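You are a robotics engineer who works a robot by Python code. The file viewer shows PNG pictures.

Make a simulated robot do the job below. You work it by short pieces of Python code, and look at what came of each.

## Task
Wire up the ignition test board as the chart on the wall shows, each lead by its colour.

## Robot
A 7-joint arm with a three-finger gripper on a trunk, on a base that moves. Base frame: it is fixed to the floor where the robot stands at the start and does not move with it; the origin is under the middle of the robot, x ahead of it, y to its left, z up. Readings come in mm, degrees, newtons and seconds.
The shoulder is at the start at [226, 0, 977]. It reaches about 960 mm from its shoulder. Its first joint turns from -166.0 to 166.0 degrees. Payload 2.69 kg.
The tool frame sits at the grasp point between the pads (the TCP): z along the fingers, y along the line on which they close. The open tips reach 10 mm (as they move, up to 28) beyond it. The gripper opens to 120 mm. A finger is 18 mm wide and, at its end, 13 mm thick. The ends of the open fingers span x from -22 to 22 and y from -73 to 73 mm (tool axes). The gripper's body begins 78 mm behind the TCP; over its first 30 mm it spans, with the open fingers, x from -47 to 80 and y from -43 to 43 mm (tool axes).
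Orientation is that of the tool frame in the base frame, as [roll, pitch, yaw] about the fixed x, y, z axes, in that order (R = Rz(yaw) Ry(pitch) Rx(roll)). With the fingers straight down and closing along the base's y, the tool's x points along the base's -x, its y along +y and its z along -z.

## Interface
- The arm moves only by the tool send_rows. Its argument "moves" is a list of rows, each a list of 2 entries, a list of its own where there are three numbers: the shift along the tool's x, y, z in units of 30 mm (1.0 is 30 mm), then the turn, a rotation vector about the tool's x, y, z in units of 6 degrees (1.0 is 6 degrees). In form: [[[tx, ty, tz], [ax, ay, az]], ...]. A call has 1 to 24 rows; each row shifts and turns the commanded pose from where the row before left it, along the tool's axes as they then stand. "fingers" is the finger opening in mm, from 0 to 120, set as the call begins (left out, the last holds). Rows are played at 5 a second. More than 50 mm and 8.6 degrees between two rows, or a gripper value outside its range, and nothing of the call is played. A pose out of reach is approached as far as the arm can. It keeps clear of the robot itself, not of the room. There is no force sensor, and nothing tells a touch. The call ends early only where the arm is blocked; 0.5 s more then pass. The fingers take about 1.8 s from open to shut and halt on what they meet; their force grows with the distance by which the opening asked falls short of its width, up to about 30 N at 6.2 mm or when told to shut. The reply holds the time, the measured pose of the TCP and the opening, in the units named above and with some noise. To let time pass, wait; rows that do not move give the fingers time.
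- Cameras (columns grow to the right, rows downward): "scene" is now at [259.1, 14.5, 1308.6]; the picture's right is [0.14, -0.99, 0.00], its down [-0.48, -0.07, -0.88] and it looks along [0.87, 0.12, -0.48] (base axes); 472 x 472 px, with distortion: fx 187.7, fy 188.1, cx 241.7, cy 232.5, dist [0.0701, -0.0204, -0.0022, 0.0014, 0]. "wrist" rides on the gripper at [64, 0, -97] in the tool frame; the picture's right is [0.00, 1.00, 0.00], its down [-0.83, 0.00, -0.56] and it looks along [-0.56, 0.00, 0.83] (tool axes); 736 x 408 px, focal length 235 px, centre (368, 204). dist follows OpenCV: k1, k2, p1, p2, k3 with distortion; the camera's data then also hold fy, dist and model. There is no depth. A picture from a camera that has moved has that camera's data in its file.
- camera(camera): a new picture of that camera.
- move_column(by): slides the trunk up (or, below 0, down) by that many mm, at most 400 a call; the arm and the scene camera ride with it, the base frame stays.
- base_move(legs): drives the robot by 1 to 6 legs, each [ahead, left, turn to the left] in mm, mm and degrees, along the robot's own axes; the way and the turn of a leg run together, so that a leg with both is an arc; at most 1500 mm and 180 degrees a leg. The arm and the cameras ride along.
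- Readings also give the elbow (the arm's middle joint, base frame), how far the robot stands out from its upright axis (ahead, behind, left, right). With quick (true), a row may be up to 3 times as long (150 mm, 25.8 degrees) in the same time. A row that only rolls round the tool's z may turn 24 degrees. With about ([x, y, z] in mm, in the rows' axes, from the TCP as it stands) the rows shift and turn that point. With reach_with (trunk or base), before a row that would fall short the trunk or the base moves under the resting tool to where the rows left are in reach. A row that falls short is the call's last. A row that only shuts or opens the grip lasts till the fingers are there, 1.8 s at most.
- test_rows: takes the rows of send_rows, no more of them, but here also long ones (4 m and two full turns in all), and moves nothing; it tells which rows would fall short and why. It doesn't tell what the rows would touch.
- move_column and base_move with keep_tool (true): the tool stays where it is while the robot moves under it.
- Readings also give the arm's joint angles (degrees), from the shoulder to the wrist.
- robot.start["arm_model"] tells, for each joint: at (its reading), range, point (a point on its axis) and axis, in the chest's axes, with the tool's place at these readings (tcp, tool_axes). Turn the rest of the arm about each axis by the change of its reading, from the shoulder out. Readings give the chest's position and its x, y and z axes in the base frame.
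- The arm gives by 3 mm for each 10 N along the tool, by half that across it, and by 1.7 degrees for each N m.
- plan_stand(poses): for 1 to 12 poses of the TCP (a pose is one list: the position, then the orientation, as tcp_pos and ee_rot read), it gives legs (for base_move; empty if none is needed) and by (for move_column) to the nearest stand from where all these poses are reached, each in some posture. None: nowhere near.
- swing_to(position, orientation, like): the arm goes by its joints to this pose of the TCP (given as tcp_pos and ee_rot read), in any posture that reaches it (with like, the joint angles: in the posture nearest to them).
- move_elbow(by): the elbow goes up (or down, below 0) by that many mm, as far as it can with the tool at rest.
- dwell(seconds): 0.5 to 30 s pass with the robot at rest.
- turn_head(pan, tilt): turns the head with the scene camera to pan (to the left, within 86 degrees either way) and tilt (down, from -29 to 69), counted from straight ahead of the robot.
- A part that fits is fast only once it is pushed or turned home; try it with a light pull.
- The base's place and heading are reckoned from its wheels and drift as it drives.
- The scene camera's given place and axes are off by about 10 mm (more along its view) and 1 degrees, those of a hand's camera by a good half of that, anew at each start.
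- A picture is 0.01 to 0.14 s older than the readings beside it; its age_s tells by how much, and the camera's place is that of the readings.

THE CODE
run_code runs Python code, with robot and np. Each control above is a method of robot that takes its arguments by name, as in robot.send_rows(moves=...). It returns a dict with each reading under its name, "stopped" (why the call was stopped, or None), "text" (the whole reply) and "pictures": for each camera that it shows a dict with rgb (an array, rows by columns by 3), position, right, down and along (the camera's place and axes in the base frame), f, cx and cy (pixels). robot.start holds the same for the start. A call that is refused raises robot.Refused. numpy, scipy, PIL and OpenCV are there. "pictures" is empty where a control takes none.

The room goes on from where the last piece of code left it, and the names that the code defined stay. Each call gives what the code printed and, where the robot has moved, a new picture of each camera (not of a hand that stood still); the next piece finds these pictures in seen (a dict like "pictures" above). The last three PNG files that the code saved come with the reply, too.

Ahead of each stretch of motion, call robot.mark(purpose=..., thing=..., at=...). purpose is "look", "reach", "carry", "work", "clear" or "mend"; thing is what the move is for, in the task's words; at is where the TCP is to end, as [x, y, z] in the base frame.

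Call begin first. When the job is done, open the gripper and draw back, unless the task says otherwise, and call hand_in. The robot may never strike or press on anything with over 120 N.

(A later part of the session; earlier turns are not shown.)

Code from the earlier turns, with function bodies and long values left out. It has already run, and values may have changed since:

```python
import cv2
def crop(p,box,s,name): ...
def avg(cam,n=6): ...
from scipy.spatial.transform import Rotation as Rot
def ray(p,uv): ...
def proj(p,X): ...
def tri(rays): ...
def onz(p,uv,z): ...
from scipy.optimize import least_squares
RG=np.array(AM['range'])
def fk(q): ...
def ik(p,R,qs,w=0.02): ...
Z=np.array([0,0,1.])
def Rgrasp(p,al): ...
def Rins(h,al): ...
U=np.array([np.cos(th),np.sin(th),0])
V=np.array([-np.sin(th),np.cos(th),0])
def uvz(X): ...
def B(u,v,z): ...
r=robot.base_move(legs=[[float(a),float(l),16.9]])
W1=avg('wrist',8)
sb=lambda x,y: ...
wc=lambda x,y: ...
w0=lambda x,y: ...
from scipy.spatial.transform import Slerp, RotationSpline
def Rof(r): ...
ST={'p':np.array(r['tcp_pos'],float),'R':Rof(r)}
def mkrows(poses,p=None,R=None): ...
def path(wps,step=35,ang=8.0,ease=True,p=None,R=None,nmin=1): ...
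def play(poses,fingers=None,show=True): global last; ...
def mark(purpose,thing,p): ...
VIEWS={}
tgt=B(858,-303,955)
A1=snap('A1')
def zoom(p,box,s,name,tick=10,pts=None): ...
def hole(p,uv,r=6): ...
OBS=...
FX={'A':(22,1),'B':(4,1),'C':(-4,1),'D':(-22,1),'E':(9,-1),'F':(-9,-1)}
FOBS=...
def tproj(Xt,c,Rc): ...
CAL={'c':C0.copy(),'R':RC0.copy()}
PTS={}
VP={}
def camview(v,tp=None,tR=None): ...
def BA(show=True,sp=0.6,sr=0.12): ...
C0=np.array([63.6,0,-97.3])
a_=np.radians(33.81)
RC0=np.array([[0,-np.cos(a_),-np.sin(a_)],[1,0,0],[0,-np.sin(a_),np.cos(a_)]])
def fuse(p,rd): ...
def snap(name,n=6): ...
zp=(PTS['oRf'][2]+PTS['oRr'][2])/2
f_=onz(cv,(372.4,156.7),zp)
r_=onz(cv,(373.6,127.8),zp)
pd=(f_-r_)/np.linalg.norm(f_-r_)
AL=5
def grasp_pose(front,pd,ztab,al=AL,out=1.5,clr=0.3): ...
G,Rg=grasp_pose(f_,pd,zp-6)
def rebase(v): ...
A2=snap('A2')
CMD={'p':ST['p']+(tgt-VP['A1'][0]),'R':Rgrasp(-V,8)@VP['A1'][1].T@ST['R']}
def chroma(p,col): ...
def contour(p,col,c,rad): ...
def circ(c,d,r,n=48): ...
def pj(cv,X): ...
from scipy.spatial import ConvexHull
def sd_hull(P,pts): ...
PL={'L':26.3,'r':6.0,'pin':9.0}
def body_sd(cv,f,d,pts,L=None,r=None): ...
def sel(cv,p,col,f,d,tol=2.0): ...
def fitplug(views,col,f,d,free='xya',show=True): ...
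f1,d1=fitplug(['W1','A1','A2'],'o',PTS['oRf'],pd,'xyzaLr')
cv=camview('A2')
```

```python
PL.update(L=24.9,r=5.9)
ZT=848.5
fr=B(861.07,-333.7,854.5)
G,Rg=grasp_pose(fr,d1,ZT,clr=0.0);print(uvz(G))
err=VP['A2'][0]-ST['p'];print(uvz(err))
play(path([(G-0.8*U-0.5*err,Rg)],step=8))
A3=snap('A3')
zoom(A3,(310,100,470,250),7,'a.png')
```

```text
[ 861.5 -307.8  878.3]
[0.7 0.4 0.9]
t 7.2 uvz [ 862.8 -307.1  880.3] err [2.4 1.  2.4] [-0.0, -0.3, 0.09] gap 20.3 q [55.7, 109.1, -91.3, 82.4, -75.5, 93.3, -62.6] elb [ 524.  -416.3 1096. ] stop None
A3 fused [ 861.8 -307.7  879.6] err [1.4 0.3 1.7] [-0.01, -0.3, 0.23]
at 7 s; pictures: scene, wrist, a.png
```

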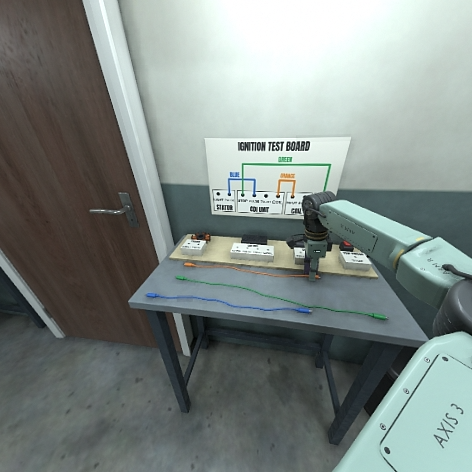

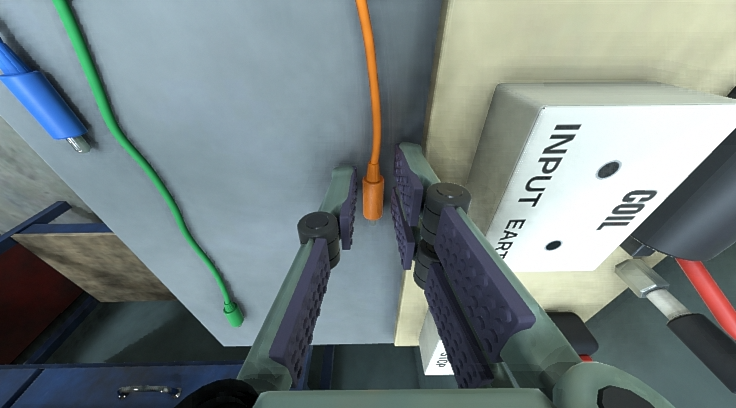

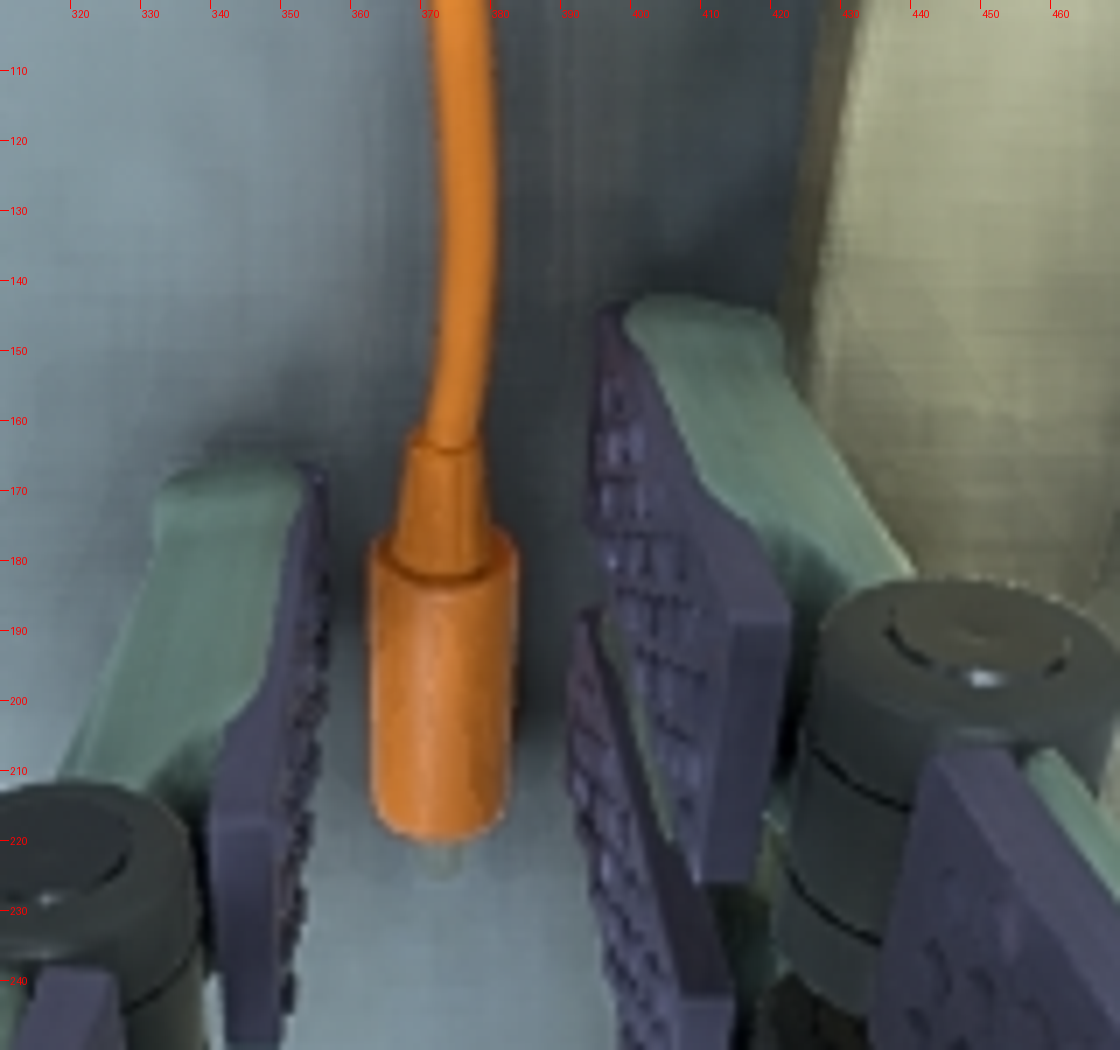

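```python
OBS['A3']={'in':(*hole(A3,(609,170),15),.25),'earth':(*hole(A3,(553,245),11),.25),'oRr':(310+444/7,100+560/7,.5),'oRt':(310+441/7,100+879/7,.9)}
BA(False,.7,.15)
print(uvz(VP['A3'][0]),uvz(VP['A3'][0]-ST['p']), uvz(PTS['in']))
f1,d1=fitplug(['W1','A1','A2','A3'],'o',f1,d1,'xyzaLr')
fitplug(['A1','A2','A3'],'o',f1,d1,'xyzaLr')
tp,tR=VP['A3']
print('front in tool',tR.T@(f1-tp),np.round(tR.T@d1,3).tolist())
for n,(x,s) in FX.items(): print(n,uvz(tp+tR@[x,s*10,27.7]))
```

```text
cam [-0.08, -4.56, 5.59, 0.09, 0.27, 0.14] sd [0.44, 0.53, 0.92, 0.18, 0.2, 0.14] fo [0.2 0.2] zt [ 9.5 27.5 27.5] [0.8 1.  1. ] cost 8.7
[ 862.  -307.9  879.2] [1.6 0.1 1.3] [ 944.  -280.7  892.8]
front [860.86, -333.05, 854.65] dir [-0.016, -1.0, 0.0] L 25.0 r 5.85 rms 0.24 mean 0.0 [83, 145, 181, 195]
front [860.88, -333.75, 853.76] dir [-0.017, -1.0, 0.0] L 25.22 r 5.88 rms 0.23 mean -0.01 [146, 181, 195]
front in tool [-22.9  -0.9  26.6] [-0.996, -0.003, 0.087]
A [ 872.4 -288.6  849.7]
B [ 872.2 -306.5  851.3]
C [ 872.  -314.5  852. ]
D [ 871.8 -332.4  853.6]
E [ 852.2 -301.2  850.8]
F [ 852.  -319.2  852.3]
at 7 s; pictures: none, as the robot has not moved
```

```python
play([(ST['p']-1.5*Z+0.6*V-0.6*U,ST['R'])],fingers=16)
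A4=snap('A4')
OBS['A4']={'in':(*hole(A4,(609,170),15),.25),'earth':(*hole(A4,(553,245),11),.25)}
print(OBS['A3'],OBS['A4'])
play([(ST['p'],ST['R'])],fingers=0)
A5=snap('A5')
OBS['A5']={'in':(*hole(A5,(609,170),15),.25),'earth':(*hole(A5,(553,245),11),.25)}
print(OBS['A5'])
zoom(A4,(310,100,470,250),7,'a.png')
zoom(A5,(310,100,470,250),7,'b.png')
```

```text
t 7.9 uvz [ 861.5 -306.7  879.2] err [1.8 0.8 2.8] [0.09, -0.3, -0.01] gap 16.3 q [55.6, 109.0, -91.3, 82.5, -75.5, 93.3, -62.4] elb [ 527.4 -420.  1097.2] stop None
A4 fused [ 860.9 -307.2  878.8] err [1.1 0.3 2.4] [0.07, -0.29, 0.14]
{'in': (np.float64(608.5299971284456), np.float64(169.86569304334796), 0.25), 'earth': (np.float64(553.4929407711217), np.float64(245.47913903116157), 0.25), 'oRr': (373.42857142857144, 180.0, 0.5), 'oRt': (373.0, 225.57142857142856, 0.9)} {'in': (np.float64(609.4237748226415), np.float64(171.8145089768582), 0.25), 'earth': (np.float64(554.3767443335452), np.float64(246.95674518783338), 0.25)}
t 8.7 uvz [ 862.  -306.7  878.7] err [2.2 0.7 2.3] [-0.01, -0.5, -0.09] gap 12.1 q [55.8, 109.0, -91.2, 82.6, -75.5, 93.1, -62.4] elb [ 524.9 -417.7 1094.4] stop None
A5 fused [ 861.5 -306.9  878.3] err [1.7 0.5 1.9] [0.1, -0.43, 0.13]
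{'in': (np.float64(608.8053136471398), np.float64(171.66419633297645), 0.25), 'earth': (np.float64(553.963428335292), np.float64(247.06211500962075), 0.25)}
at 9 s; pictures: scene, wrist, a.png, b.png
```

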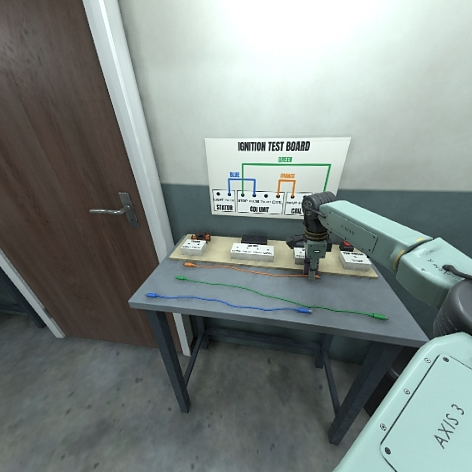

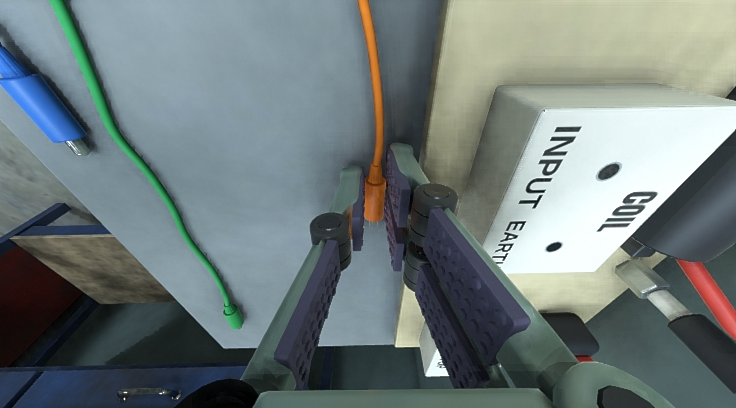

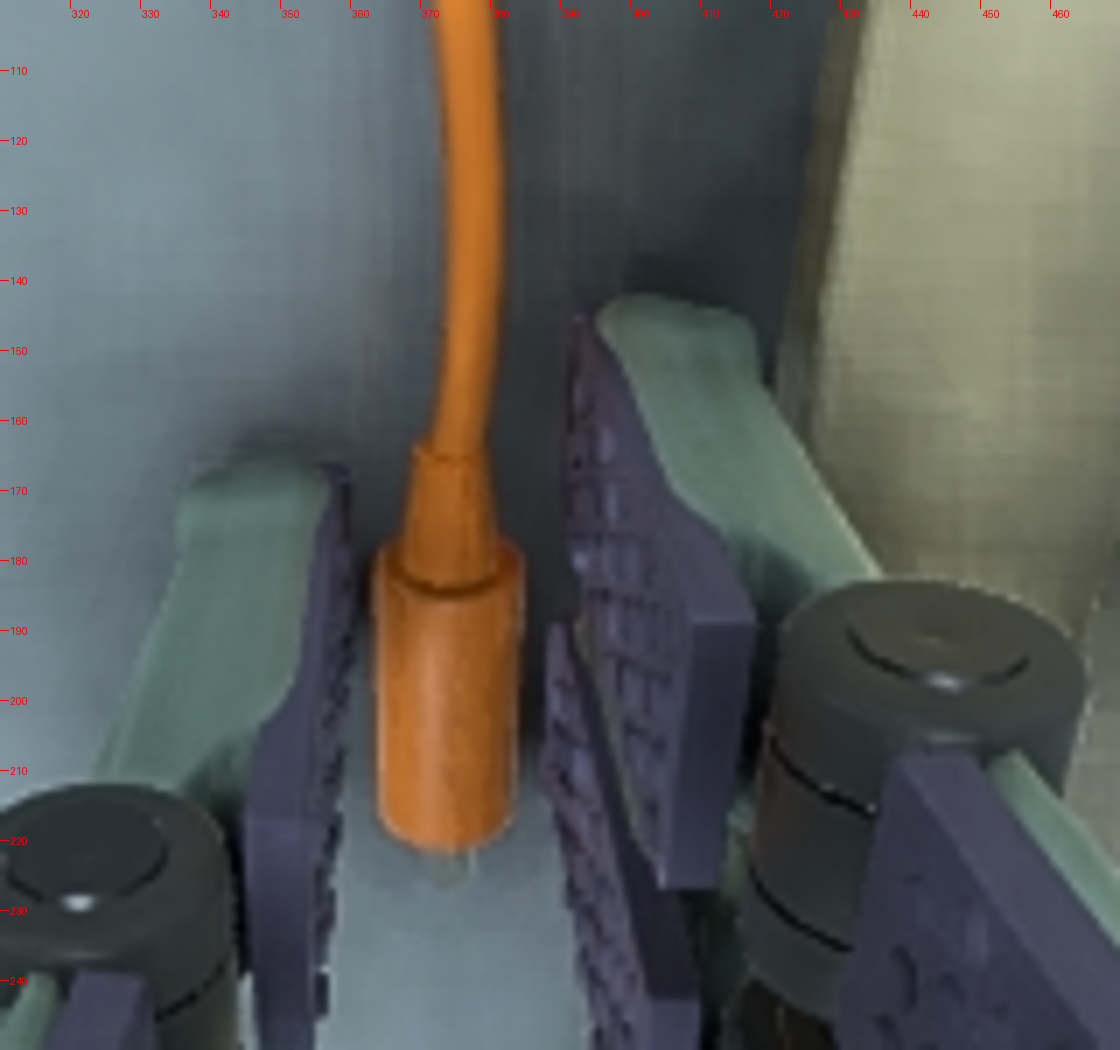

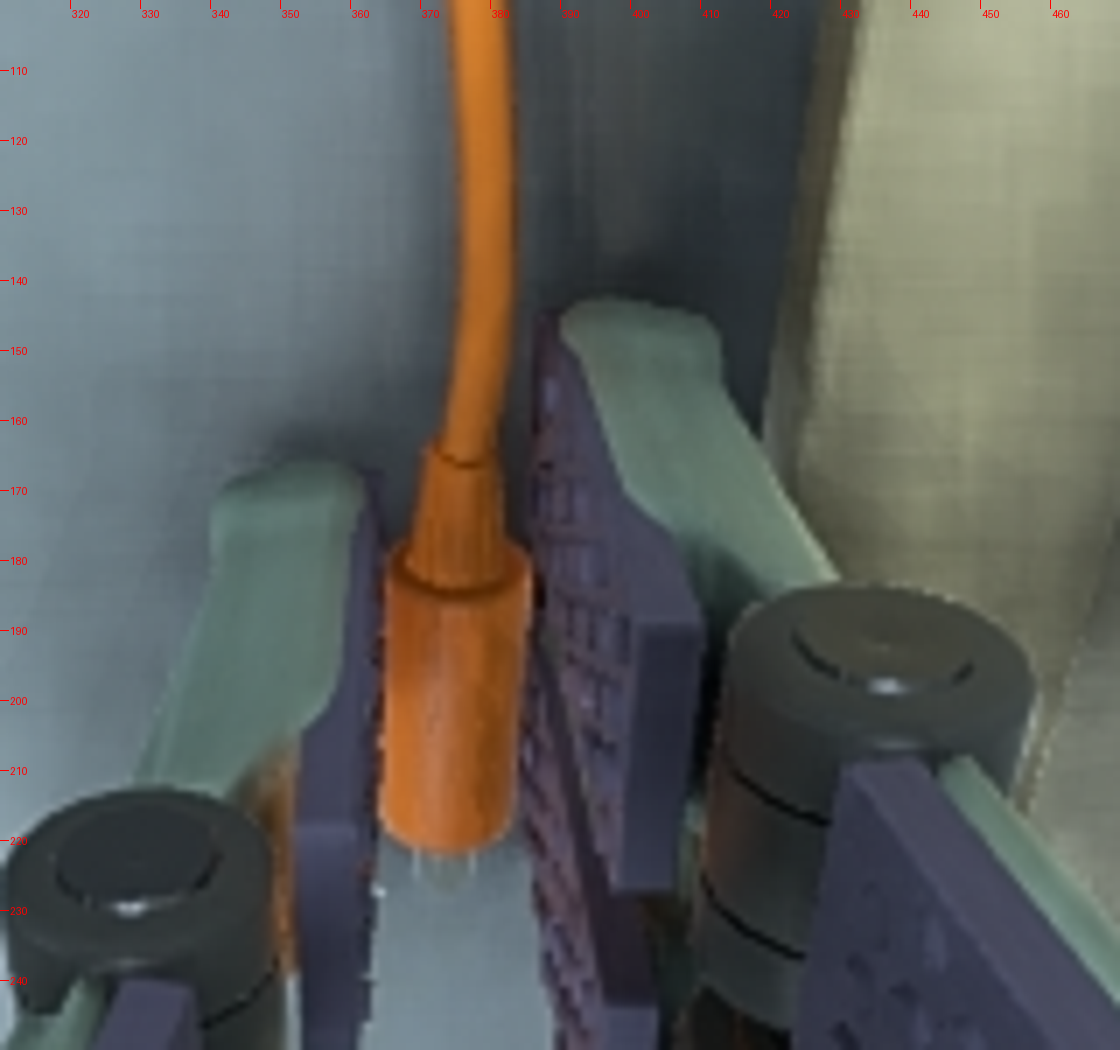

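```python
BA(False,.7,.15)
for v in ['A3','A4','A5']: print(v,uvz(VP[v][0]))
f5,d5=fitplug(['A5'],'o',f1,d1,'xya')
fitplug(['A5'],'o',f1,d1,'xyza')
tp,tR=VP['A5']
HF,HD=tR.T@(f5-tp),tR.T@d5;print(HF,np.round(HD,3).tolist())
CH=np.array(last['chest position']);CA=np.array(last['chest axes']).T
def fkw(q):
    a,b,pts,axs=fk(np.array(q,float)); return CH+CA@a,CA@b,CH+pts@CA.T,axs@CA.T
print('fk check',uvz(fkw(last['joint angles'])[0]))
def clearance(q):
    a,b,pts,axs=fkw(q); e,w=uvz(pts[3]),uvz(pts[5]); s=np.linspace(0,1,40)[:,None]; P=e+(w-e)*s
    return np.min(np.hypot(np.maximum(0,678-P[:,0]),np.maximum(0,P[:,2]-848.5)))
def hdir(psi): return U*np.cos(np.radians(psi))+V*np.sin(np.radians(psi))
def ikE(p,R,qs,ez):
    def f(q):
        a,b,pts,_=fkw(q)
        return np.r_[a-p,200*Rot.from_matrix(R.T@b).as_rotvec(),0.3*(pts[3][2]-ez)]
    r=least_squares(f,qs,bounds=(RG[:,0]-40,RG[:,1]+40)); return r.x
for v in [-281,-161,-467,117]:
 for psi in [0,15]:
  for ez in [800,900,1000]:
    R=Rins(hdir(psi),5);p=B(944,v,892.7)-R@HF
    q=ikE(p,R,np.array([70,60,-70,120,-150,50,36.]),ez);print(v,psi,ez,q,round(clearance(q)))
```

```text
cam [-0.12, -4.57, 5.56, 0.12, 0.28, 0.12] sd [0.44, 0.52, 0.92, 0.17, 0.2, 0.14] fo [0.2 0.2] zt [ 9.5 27.5 27.6] [0.8 1.  1. ] cost 9.3
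A3 [ 861.8 -307.8  879.1]
A4 [ 861.3 -307.1  878.8]
A5 [ 861.7 -307.2  878.5]
front [860.95, -332.8, 854.65] dir [-0.051, -0.999, 0.0] L 24.9 r 5.9 rms 0.16 mean -0.1 [198]
front [860.97, -333.48, 853.89] dir [-0.051, -0.999, 0.0] L 24.9 r 5.9 rms 0.17 mean -0.02 [198]
[-23.5  -0.6  25.9] [-0.996, -0.036, 0.085]
fk check [ 861.2 -308.   879.6]
-281 0 800 [  78.    59.3  -78.9  123.3 -167.6   46.9   48.9] 78
-281 0 900 [  80.    77.4  -89.6  123.3 -175.5   44.2   74.3] 88
-281 0 1000 [  78.8   94.3  -98.7  123.3 -184.    44.1   98.7] 90
-281 15 800 [  81.9   59.   -75.7  116.9 -134.2   31.7   18.6] 76
-281 15 900 [  84.6   77.3  -88.3  116.9 -154.2   20.4   53.2] 88
-281 15 1000 [  83.6   94.3  -98.8  116.9 -193.9   18.4  106.1] 90
-161 0 800 [  63.    59.4  -80.7  127.  -180.5   62.6   58.9] 71
-161 0 900 [  64.5   77.5  -90.4  127.  -180.9   62.8   79.3] 87
-161 0 1000 [  63.2   94.3  -98.8  127.  -181.    63.1   98.3] 90
-161 15 800 [  70.8   59.3  -79.3  124.1 -160.6   42.    43.6] 71
-161 15 900 [  72.7   77.4  -89.8  124.1 -172.4   37.6   71.4] 87
-161 15 1000 [  71.4   94.3  -98.7  124.1 -185.7   37.4   99.4] 90
-467 0 800 [  87.1   58.4  -69.3  105.1 -129.2   30.8   10. ] 81
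-467 0 900 [  91.5   77.   -85.8  105.1 -146.9   17.4   45.2] 89
-467 0 1000 [  90.8   94.4  -99.2  105.1 -197.1   14.6  110.8] 90
-467 15 800 [ 83.8  57.7 -61.5  93.6 -86.9  37.4 -33.4] 77
-467 15 900 [ 90.3  76.8 -83.2  93.6 -55.4  18.3 -47.2] 88
-467 15 1000 [  89.8   94.4  -99.9   93.6   26.4   13.  -114.1] 90
117 0 800 [  15.5   58.6  -71.9  109.6 -198.8   85.8   64.3] 35
117 0 900 [  19.2   77.1  -86.8  109.6 -186.1   89.9   82.7] 60
117 0 1000 [  18.4   94.3  -99.   109.6 -173.8   89.9   99.9] 90
117 15 800 [  27.    58.9  -74.9  115.3 -187.6   68.6   60.7] 38
117 15 900 [  29.9   77.2  -87.9  115.3 -182.7   70.3   80.5] 71
117 15 1000 [  28.9   94.3  -98.8  115.3 -178.    70.4   98.6] 90
at 9 s; pictures: none, as the robot has not moved
```

```python
def simswing(qa,qb,n=11):
    for s in np.linspace(0,1,n):
        q=np.array(qa)+(np.array(qb)-np.array(qa))*s; a,b,pts,_=fkw(q)
        print(round(s,1),'tcp',uvz(a),'z',np.round(uvz(b[:,2]),2).tolist(),'x',np.round(uvz(b[:,0]),2).tolist(),'wrist',uvz(pts[5]))
qn=np.array(last['joint angles'])
pl=B(845,-300,965)
qa=ikE(pl,ST['R'],qn,1080)
for psi in [0,10]:
  R=Rins(hdir(psi),5);p=B(944,-281,892.7+55)-R@HF
  qb=ikE(p,R,np.array([78,94,-98,123,0,-44,-82.]),1030);print(qa,qb)
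  simswing(qa,qb)
```

```text
[ 54.  104.8 -73.8  79.6 -82.2 110.7 -60.9] [ 79.6  98.5 -92.  123.6   6.5 -43.2 -86. ]
0.0 tcp [ 845. -300.  965.] z [-0.0, -0.09, -1.0] x [0.02, 1.0, -0.09] wrist [ 845.4 -279.6 1199.5]
0.1 tcp [ 863.7 -247.1  947.1] z [0.12, 0.14, -0.98] x [-0.1, 0.99, 0.13] wrist [ 835.7 -280.7 1178.4]
0.2 tcp [ 875.1 -193.3  944.6] z [0.21, 0.38, -0.9] x [-0.18, 0.92, 0.34] wrist [ 824.8 -281.9 1156.8]
0.3 tcp [ 882.5 -146.5  956.4] z [0.3, 0.58, -0.76] x [-0.24, 0.81, 0.53] wrist [ 812.5 -283.2 1134.9]
0.4 tcp [ 889.6 -113.4  978.9] z [0.39, 0.73, -0.57] x [-0.27, 0.68, 0.68] wrist [ 798.8 -284.3 1112.9]
0.5 tcp [ 899.2  -98.8 1005.6] z [0.49, 0.79, -0.36] x [-0.27, 0.54, 0.8] wrist [ 783.5 -285.1 1091.1]
0.6 tcp [ 911.8 -104.8 1029. ] z [0.62, 0.77, -0.17] x [-0.24, 0.4, 0.89] wrist [ 766.8 -285.6 1069.8]
0.7 tcp [ 925.5 -130.6 1041.4] z [0.75, 0.66, -0.03] x [-0.2, 0.27, 0.94] wrist [ 748.5 -285.6 1049.2]
0.8 tcp [ 935.6 -172.6 1037.1] z [0.88, 0.48, 0.03] x [-0.13, 0.17, 0.98] wrist [ 728.9 -285.  1029.5]
0.9 tcp [ 935.9 -225.2 1013.8] z [0.97, 0.25, 0.01] x [-0.03, 0.08, 1.0] wrist [ 707.9 -283.7 1011. ]
1.0 tcp [ 920.2 -281.6  973.4] z [1.0, -0.0, -0.09] x [0.09, 0.0, 1.0] wrist [ 685.7 -281.5  993.8]
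[ 54.  104.8 -73.8  79.6 -82.2 110.7 -60.9] [ 83.3  98.5 -92.5 119.8   4.5 -25.8 -85.7]
0.0 tcp [ 845. -300.  965.] z [-0.0, -0.09, -1.0] x [0.02, 1.0, -0.09] wrist [ 845.4 -279.6 1199.5]
0.1 tcp [ 858.5 -257.   946.1] z [0.1, 0.12, -0.99] x [-0.08, 0.99, 0.12] wrist [ 835.9 -286.3 1178.6]
0.2 tcp [ 866.8 -212.9  939.8] z [0.18, 0.34, -0.92] x [-0.15, 0.94, 0.32] wrist [ 825.2 -293.  1157.2]
0.3 tcp [ 872.6 -173.6  945.7] z [0.25, 0.53, -0.81] x [-0.2, 0.84, 0.5] wrist [ 813.1 -299.5 1135.5]
0.4 tcp [ 878.6 -144.6  961.4] z [0.34, 0.68, -0.65] x [-0.22, 0.73, 0.65] wrist [ 799.6 -305.6 1113.8]
0.5 tcp [ 887.  -129.9  982.4] z [0.43, 0.77, -0.47] x [-0.22, 0.59, 0.77] wrist [ 784.6 -311.3 1092.2]
0.6 tcp [ 898.4 -132.2 1002.9] z [0.55, 0.78, -0.29] x [-0.19, 0.46, 0.87] wrist [ 768.3 -316.2 1071. ]
0.7 tcp [ 911.4 -151.8 1016.6] z [0.68, 0.72, -0.14] x [-0.15, 0.33, 0.93] wrist [ 750.5 -320.3 1050.3]
0.8 tcp [ 922.7 -186.8 1018.1] z [0.81, 0.58, -0.05] x [-0.09, 0.21, 0.97] wrist [ 731.4 -323.5 1030.5]
0.9 tcp [ 927.5 -233.3 1003.9] z [0.92, 0.39, -0.03] x [-0.01, 0.11, 0.99] wrist [ 711.1 -325.6 1011.5]
1.0 tcp [ 920.7 -285.7  973.4] z [0.98, 0.17, -0.09] x [0.09, 0.02, 1.0] wrist [ 689.8 -326.4  993.8]
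at 9 s; pictures: none, as the robot has not moved
```

```python
def Rfor(psi,hd):
    # tool orientation that makes the held plug's axis point straight down
    R=Rins(hdir(psi),5); d=R@hd; ax=np.cross(d,-Z); return Rot.from_rotvec(ax/np.linalg.norm(ax)*np.arcsin(np.linalg.norm(ax))).as_matrix()@R
def simpath(ps,q,ez,every=2):
    q=np.array(q,float)
    for i,(p,R) in enumerate(ps):
        q=ikE(p,R,q,ez if np.isscalar(ez) else ez[0]+(ez[1]-ez[0])*i/(len(ps)-1))
        if i%every==0 or i==len(ps)-1:
            low=min((p+R@c)[2] for c in [(80,43,-78),(80,-43,-78),(-47,43,-78),(-47,-43,-78),(-47,43,-108),(-47,-43,-108),(22,20,28),(-22,20,28),(22,-20,28),(-22,-20,28)])
            print(i,uvz(p),q,'low',round(low),'clr',round(clearance(q)))
Ri=Rfor(33,HD)
hov=PTS['in']+50*Z-Ri@HF
Rm=Slerp([0,1],Rot.from_matrix([ST['R'],Ri]))
ps=path([(ST['p']+30*Z-3*U,None),(ST['p']+75*Z-2*U+5*V,Rm(.25).as_matrix()),(hov+12*Z-25*U,Rm(.7).as_matrix()),(hov,Ri)],step=25)
print(len(ps),robot.test_rows(moves=mkrows(ps))['text'])
simpath(ps,qn,(1090,1030))
```

```text
15 every row is in reach
0 [ 858.  -307.5  891.3] [ 55.8 107.9 -88.3  82.2 -76.9  96.4 -62.1] low 862 clr 257
2 [ 856.8 -306.2  929.4] [ 59.8 105.7 -79.8  82.4 -74.6  96.1 -58.9] low 899 clr 267
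4 [ 857.9 -302.2  952.5] [ 66.4 103.8 -75.6  85.6 -68.3  87.2 -53.9] low 916 clr 274
6 [ 867.7 -298.1  967. ] [ 72.3 102.4 -75.3  89.  -61.7  74.4 -50.5] low 928 clr 273
8 [ 885.5 -294.8  977.3] [ 76.8 101.3 -77.9  92.1 -54.5  59.  -49. ] low 939 clr 260
10 [ 901.3 -293.1  980.2] [ 80.9 100.3 -82.8  96.6 -45.1  41.3 -50.9] low 944 clr 232
12 [ 914.5 -292.7  975.7] [ 83.4  99.6 -89.7 101.4 -25.7  22.7 -64.1] low 945 clr 186
14 [ 923.7 -293.3  968.3] [  83.5   98.8  -95.5  104.1   17.5   13.3 -103.7] low 927 clr 140
at 9 s; pictures: scene, wrist
```

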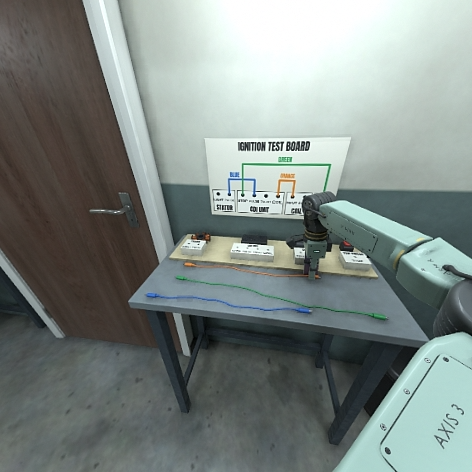

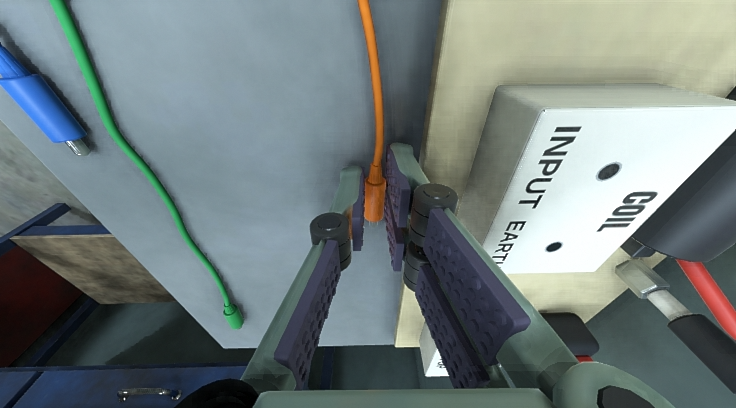

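```python
Ri=Rfor(38,HD)
hov=PTS['in']+42*Z-Ri@HF
Rm=Slerp([0,1],Rot.from_matrix([ST['R'],Ri]))
ps=path([(ST['p']+30*Z-3*U,None),(ST['p']+72*Z-2*U+4*V,Rm(.25).as_matrix()),(hov+16*Z-25*U,Rm(.7).as_matrix()),(hov,Ri)],step=22,ang=7.5)
print(len(ps))
mark('carry','orange lead, right plug, to COIL INPUT',PTS['in']-Ri@HF)
play(ps)
B1=snap('B1')
zoom(B1,(290,100,470,300),6,'a.png')
S=avg('scene');crop(S,(135,180,410,330),5,'b.png')
```

```text
16
t 12.3 uvz [ 926.7 -294.5  958.9] err [ 1.8  0.5 -1.4] [0.01, -0.15, 0.1] gap 12.1 q [78.4, 68.4, -70.1, 99.3, -64.2, 36.0, -43.7] elb [ 404.8 -484.   856.3] stop None
B1 fused [ 926.3 -294.4  959.7] err [ 1.4  0.5 -0.6] [-0.04, -0.27, 0.14]
at 12 s; pictures: scene, wrist, a.png, b.png
```

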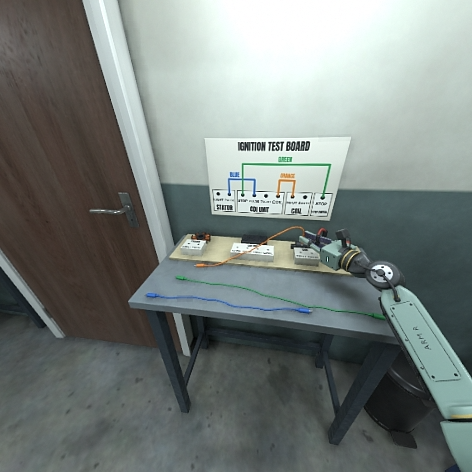

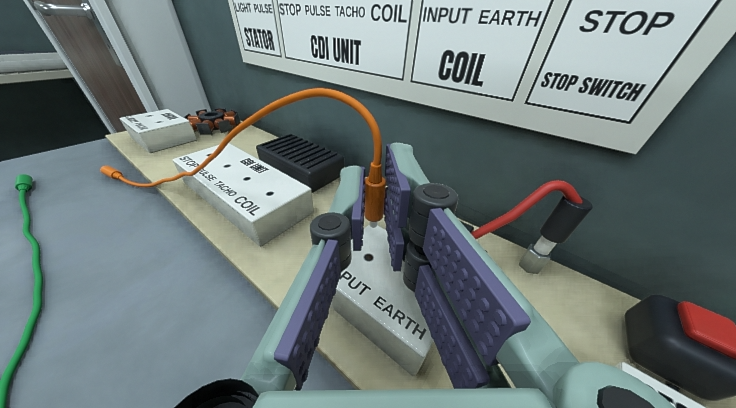

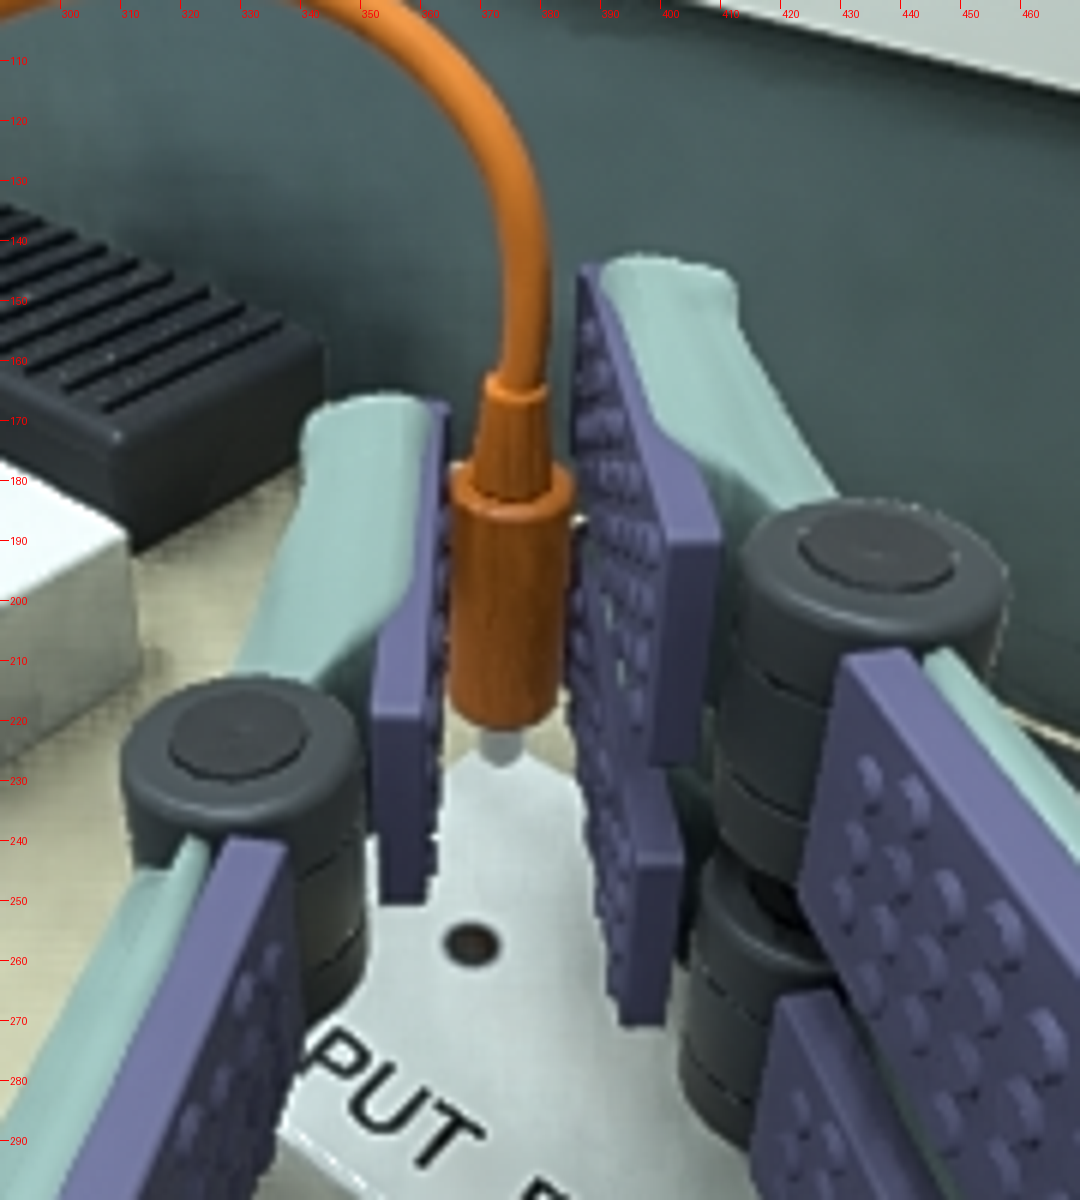

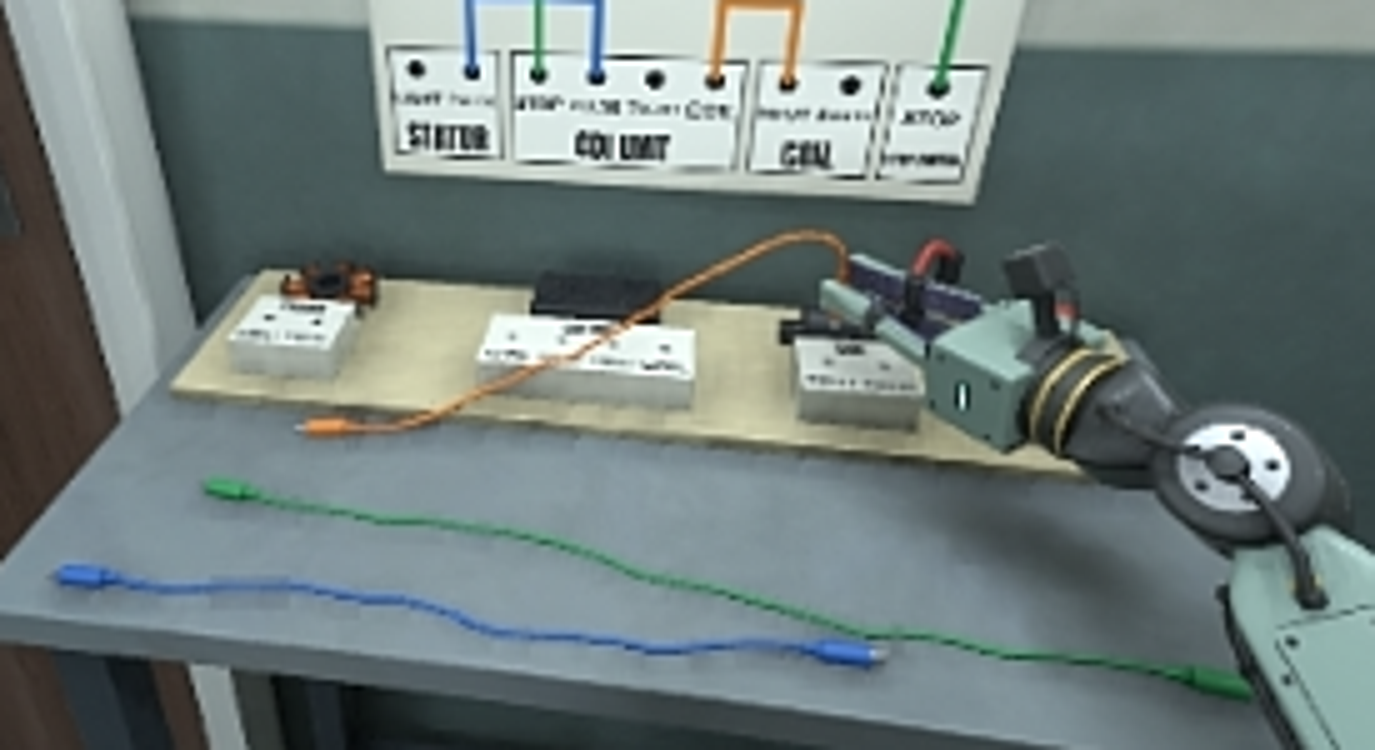

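```python
cv=camview('B1')
for n in ['in','coBL','coFL']: print(n,pj(cv,PTS[n]))
OBS['B1']={'in':(*hole(B1,(368.6,257.5),8),.2),'c4':(*hole(B1,(269.5,194),6),.25),'c3':(*hole(B1,(247,179),5),.25),'c2':(*hole(B1,(227,166),5),.25)}
print(OBS['B1'])
BA(False,.7,.15)
print(uvz(VP['B1'][0]),[ (n,uvz(PTS[n])) for n in ['in','c4']])
a,b,pts,axs=fkw(last['joint angles'])
print('arm',uvz(pts[3]),uvz(pts[5]))
zoom(S,(340,230,472,430),6,'a.png',pts=proj(S,[pts[3]+(pts[5]-pts[3])*s for s in np.linspace(0,1,9)]))
zoom(B1,(90,90,330,260),6,'b.png')
```

```text
in [[369.6 259.7]]
coBL [[371.7 223.6]]
coFL [[316.  274.4]]
{'in': (np.float64(368.4015497547018), np.float64(257.2501806283774), 0.2), 'c4': (np.float64(269.9167181133473), np.float64(193.74323990616125), 0.25), 'c3': (np.float64(247.0106072135139), np.float64(178.76826966976105), 0.25), 'c2': (np.float64(227.15364922425016), np.float64(166.1015426717574), 0.25)}
cam [0.02, -4.67, 4.73, 0.09, 0.32, 0.1] sd [0.42, 0.45, 0.6, 0.17, 0.17, 0.13] fo [0.2 0.2] zt [ 8.8 26.8 26.8] [0.6 0.8 0.9] cost 10.1
[ 926.2 -294.8  959.5] [('in', array([ 943.6, -280.1,  893.9])), ('c4', array([ 943.9, -159.6,  893.2]))]
arm [ 403.5 -483.8  856.8] [ 740.7 -439.   979.7]
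at 12 s; pictures: a.png, b.png
```

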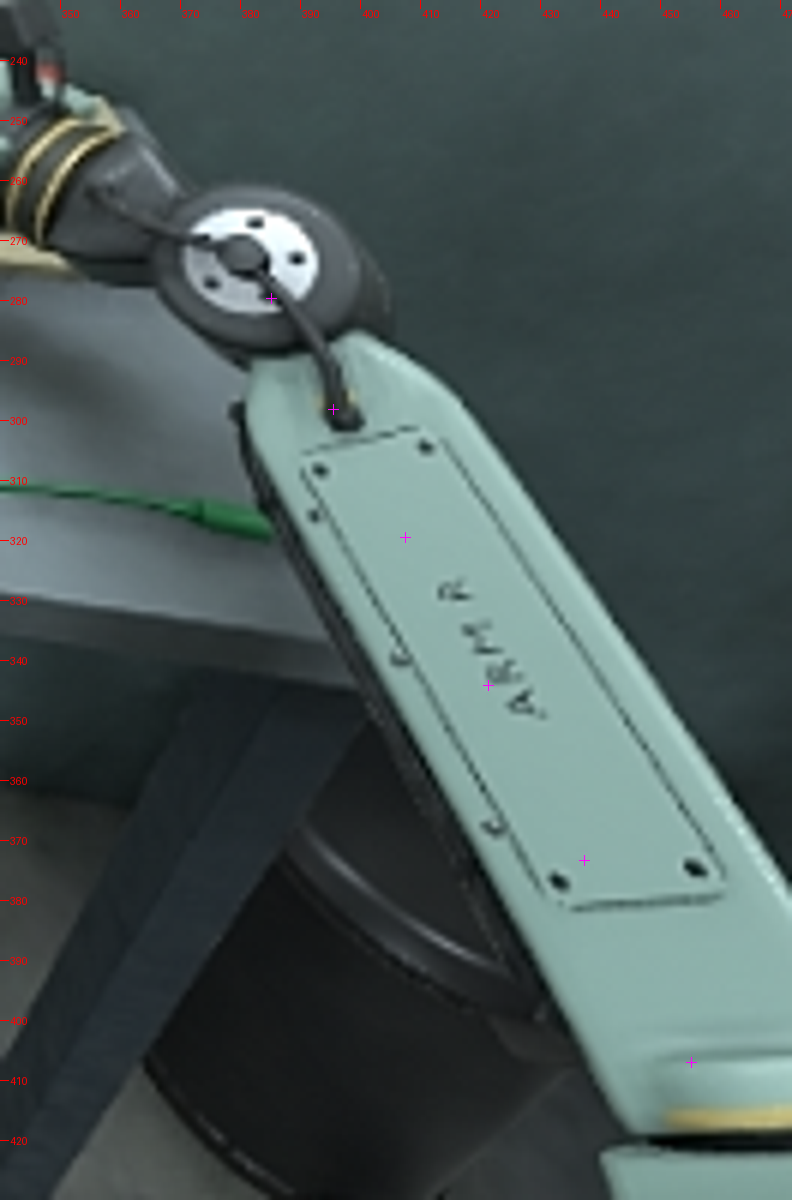

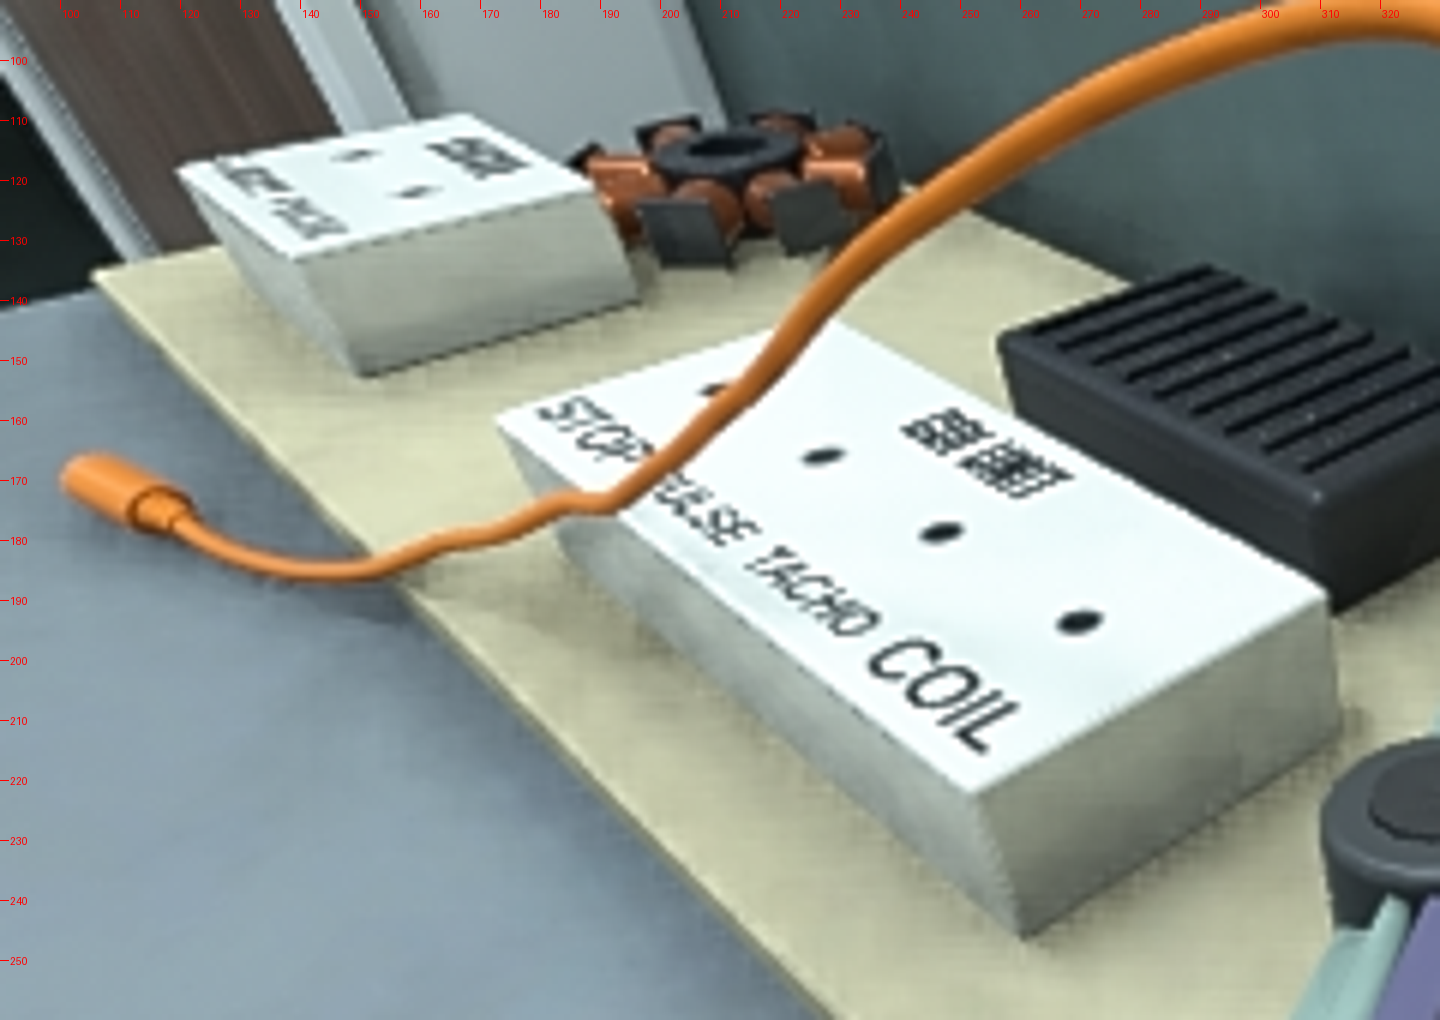

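```python
OBS['B1'].update({'st2':(*hole(B1,(159,121.8),3),.4)})
BA(False,.7,.15)
print([(n,uvz(PTS[n])) for n in ['in','earth','c4','st2','oRr','oRf','oRt']])
fa,da=fitplug(['W1','A1','A2','A3'],'o',PTS['oRf'],d1,'xyzaLr')
fb,db=fitplug(['A1','A2','A3'],'o',PTS['oRf'],d1,'xyzaLr')
ZP=(fa[2]+fb[2])/2; ZT=ZP-6;print('ZP',ZP)
def inhand(v,col,hf,hd,free='xya'):
    # refit in a pseudo view in which the hand stands as it did at the grasp
    VIEWS['tmp']=VIEWS[v]; 
    Rq=Rgrasp([1,0,0],AL); VP['tmp']=(np.zeros(3),Rq)
    f,d=fitplug(['tmp'],col,Rq@hf,Rq@hd,free,show=False)
    hf2,hd2=Rq.T@f,Rq.T@d
    print('in hand',v,np.round(hf2,2).tolist(),np.round(hd2,3).tolist(),'tip px',np.round(tproj(hf2+9*hd2,CAL['c'],CAL['R']),2).tolist())
    return hf2,hd2
f5,d5=fitplug(['A5'],'o',np.r_[f5[:2],ZP],d5,'xya')
tp,tR=VP['A5'];HF,HD=tR.T@(f5-tp),tR.T@d5
inhand('A5','o',HF,HD);inhand('B1','o',HF,HD,'xyza');HF,HD=inhand('B1','o',HF,HD)
zoom(B1,(350,200,400,270),16,'a.png',pts=np.r_[tproj(np.array([HF+k*HD for k in (0,7,9,10)]),CAL['c'],CAL['R']),tproj(circ(HF+7.3*HD,HD,2.2,8),CAL['c'],CAL['R'])])
```

```text
cam [0.02, -4.76, 4.77, 0.08, 0.36, 0.1] sd [0.42, 0.43, 0.6, 0.17, 0.16, 0.13] fo [0.2 0.2] zt [ 8.9 26.9 26.9] [0.6 0.8 0.9] cost 10.4
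[('in', array([ 943.6, -280.1,  893.9])), ('earth', array([ 943.4, -320.3,  893.9])), ('c4', array([ 943.8, -159.7,  893.3])), ('st2', array([943.3, 117.6, 893.7])), ('oRr', array([ 861.1, -307.3,  855.8])), ('oRf', array([ 860.8, -333.5,  855.8])), ('oRt', array([ 860.9, -342.7,  855.2]))]
front [860.69, -332.62, 855.58] dir [-0.015, -1.0, 0.0] L 24.98 r 5.84 rms 0.23 mean 0.0 [83, 145, 181, 195]
front [860.71, -333.3, 854.72] dir [-0.016, -1.0, 0.0] L 25.17 r 5.87 rms 0.22 mean -0.01 [145, 181, 195]
ZP 855.1495553512307
front [861.0, -332.92, 855.15] dir [-0.05, -0.999, 0.0] L 24.9 r 5.9 rms 0.16 mean -0.06 [198]
in hand A5 [-23.72, -0.52, 25.48] [-0.996, -0.035, 0.085] tip px [[372.64, 225.83]]
in hand B1 [-26.06, -0.26, 28.79] [-0.996, -0.028, 0.085] tip px [[372.97, 225.42]]
in hand B1 [-23.41, -0.37, 25.45] [-0.996, -0.023, 0.085] tip px [[373.05, 225.48]]
at 12 s; pictures: a.png
```

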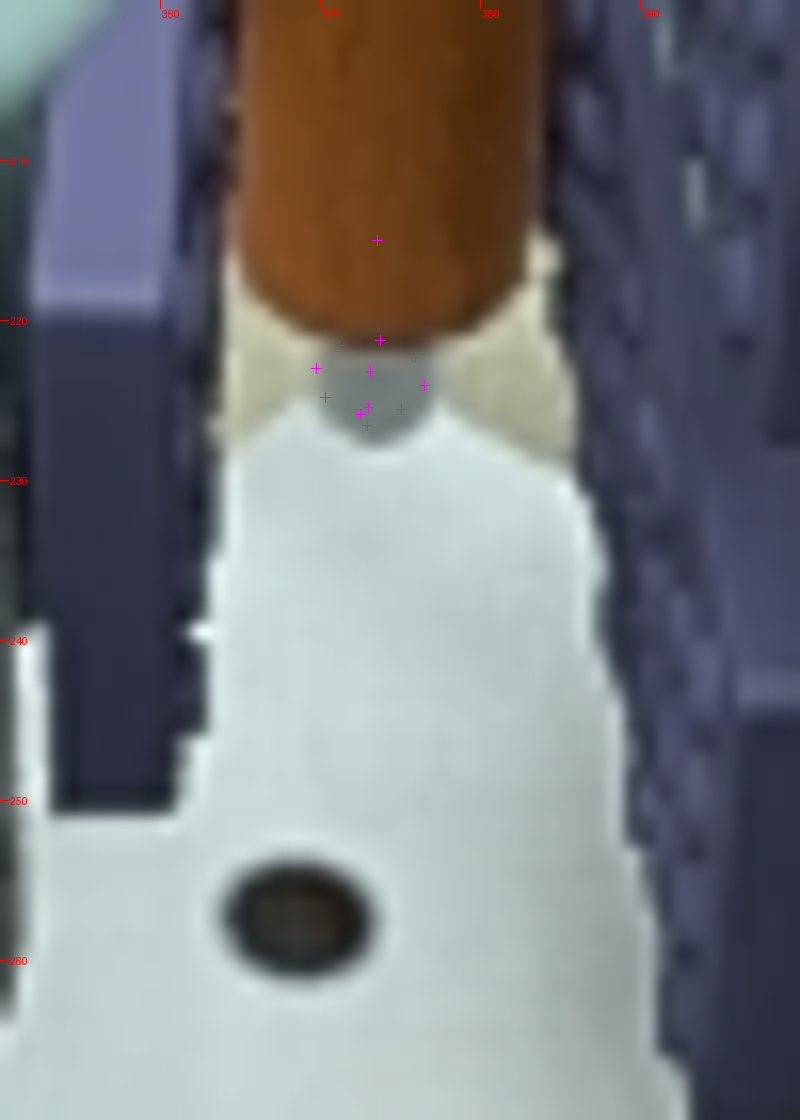

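```python
def tipfix(hf,hd,px):
    # shift/yaw the model so that the centre of the pin's round end falls on column px
    c=hf+7.9*hd; u=tproj(c,CAL['c'],CAL['R'])[0]; dep=((c-CAL['c'])@CAL['R'])[2]
    c2=c+np.array([0,(px-u[0])*dep/235,0]); rear=hf-25*hd; hd2=(c2-rear)/np.linalg.norm(c2-rear)
    return c2-7.9*hd2,hd2
HF,HD=tipfix(HF,HD,373.5);print(HF,np.round(HD,3).tolist())
def report(v,sock):
    tp,tR=VP[v];T=tp+tR@(HF+10*HD);F=tp+tR@HF
    print(v,'tip-hole uvz',np.round(uvz(T-PTS[sock]),2).tolist(),'face',np.round(uvz(F-PTS[sock]),2).tolist(),'axis',np.round(uvz(tR@HD),3).tolist(),'track err',uvz(tp-ST['p']))
def aim(v,sock,htip,psi,k=1.0):
    tp,tR=VP[v];R=Rfor(psi,HD);P=PTS[sock]+htip*Z-R@(HF+10*HD)
    dR=Rot.from_rotvec(k*Rot.from_matrix(ST['R']@tR.T).as_rotvec()).as_matrix()
    return P+k*(ST['p']-tp),dR@R
report('B1','in')
play(path([aim('B1','in',3.5,38,.7)],step=10))
B2=snap('B2')
zoom(B2,(340,190,410,260),14,'a.png')
zoom(B2,(90,60,330,230),6,'b.png')
```

```text
[-23.4  -0.2  25.5] [-0.996, -0.015, 0.085]
B1 tip-hole uvz [1.74, -1.06, 30.25] face [1.56, -0.88, 40.25] axis [0.017, -0.018, -1.0] track err [ 1.3  0.2 -0.8]
t 13.6 uvz [ 925.4 -292.9  933.2] err [ 1.3  1.6 -0.2] [0.05, 0.04, 0.23] gap 12.1 q [79.0, 66.0, -71.7, 99.4, -64.5, 36.0, -44.7] elb [ 401.7 -480.8  840.6] stop None
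B2 fused [ 925.7 -293.2  934.1] err [1.6 1.3 0.7] [-0.07, -0.06, 0.28]
at 14 s; pictures: scene, wrist, a.png, b.png
```

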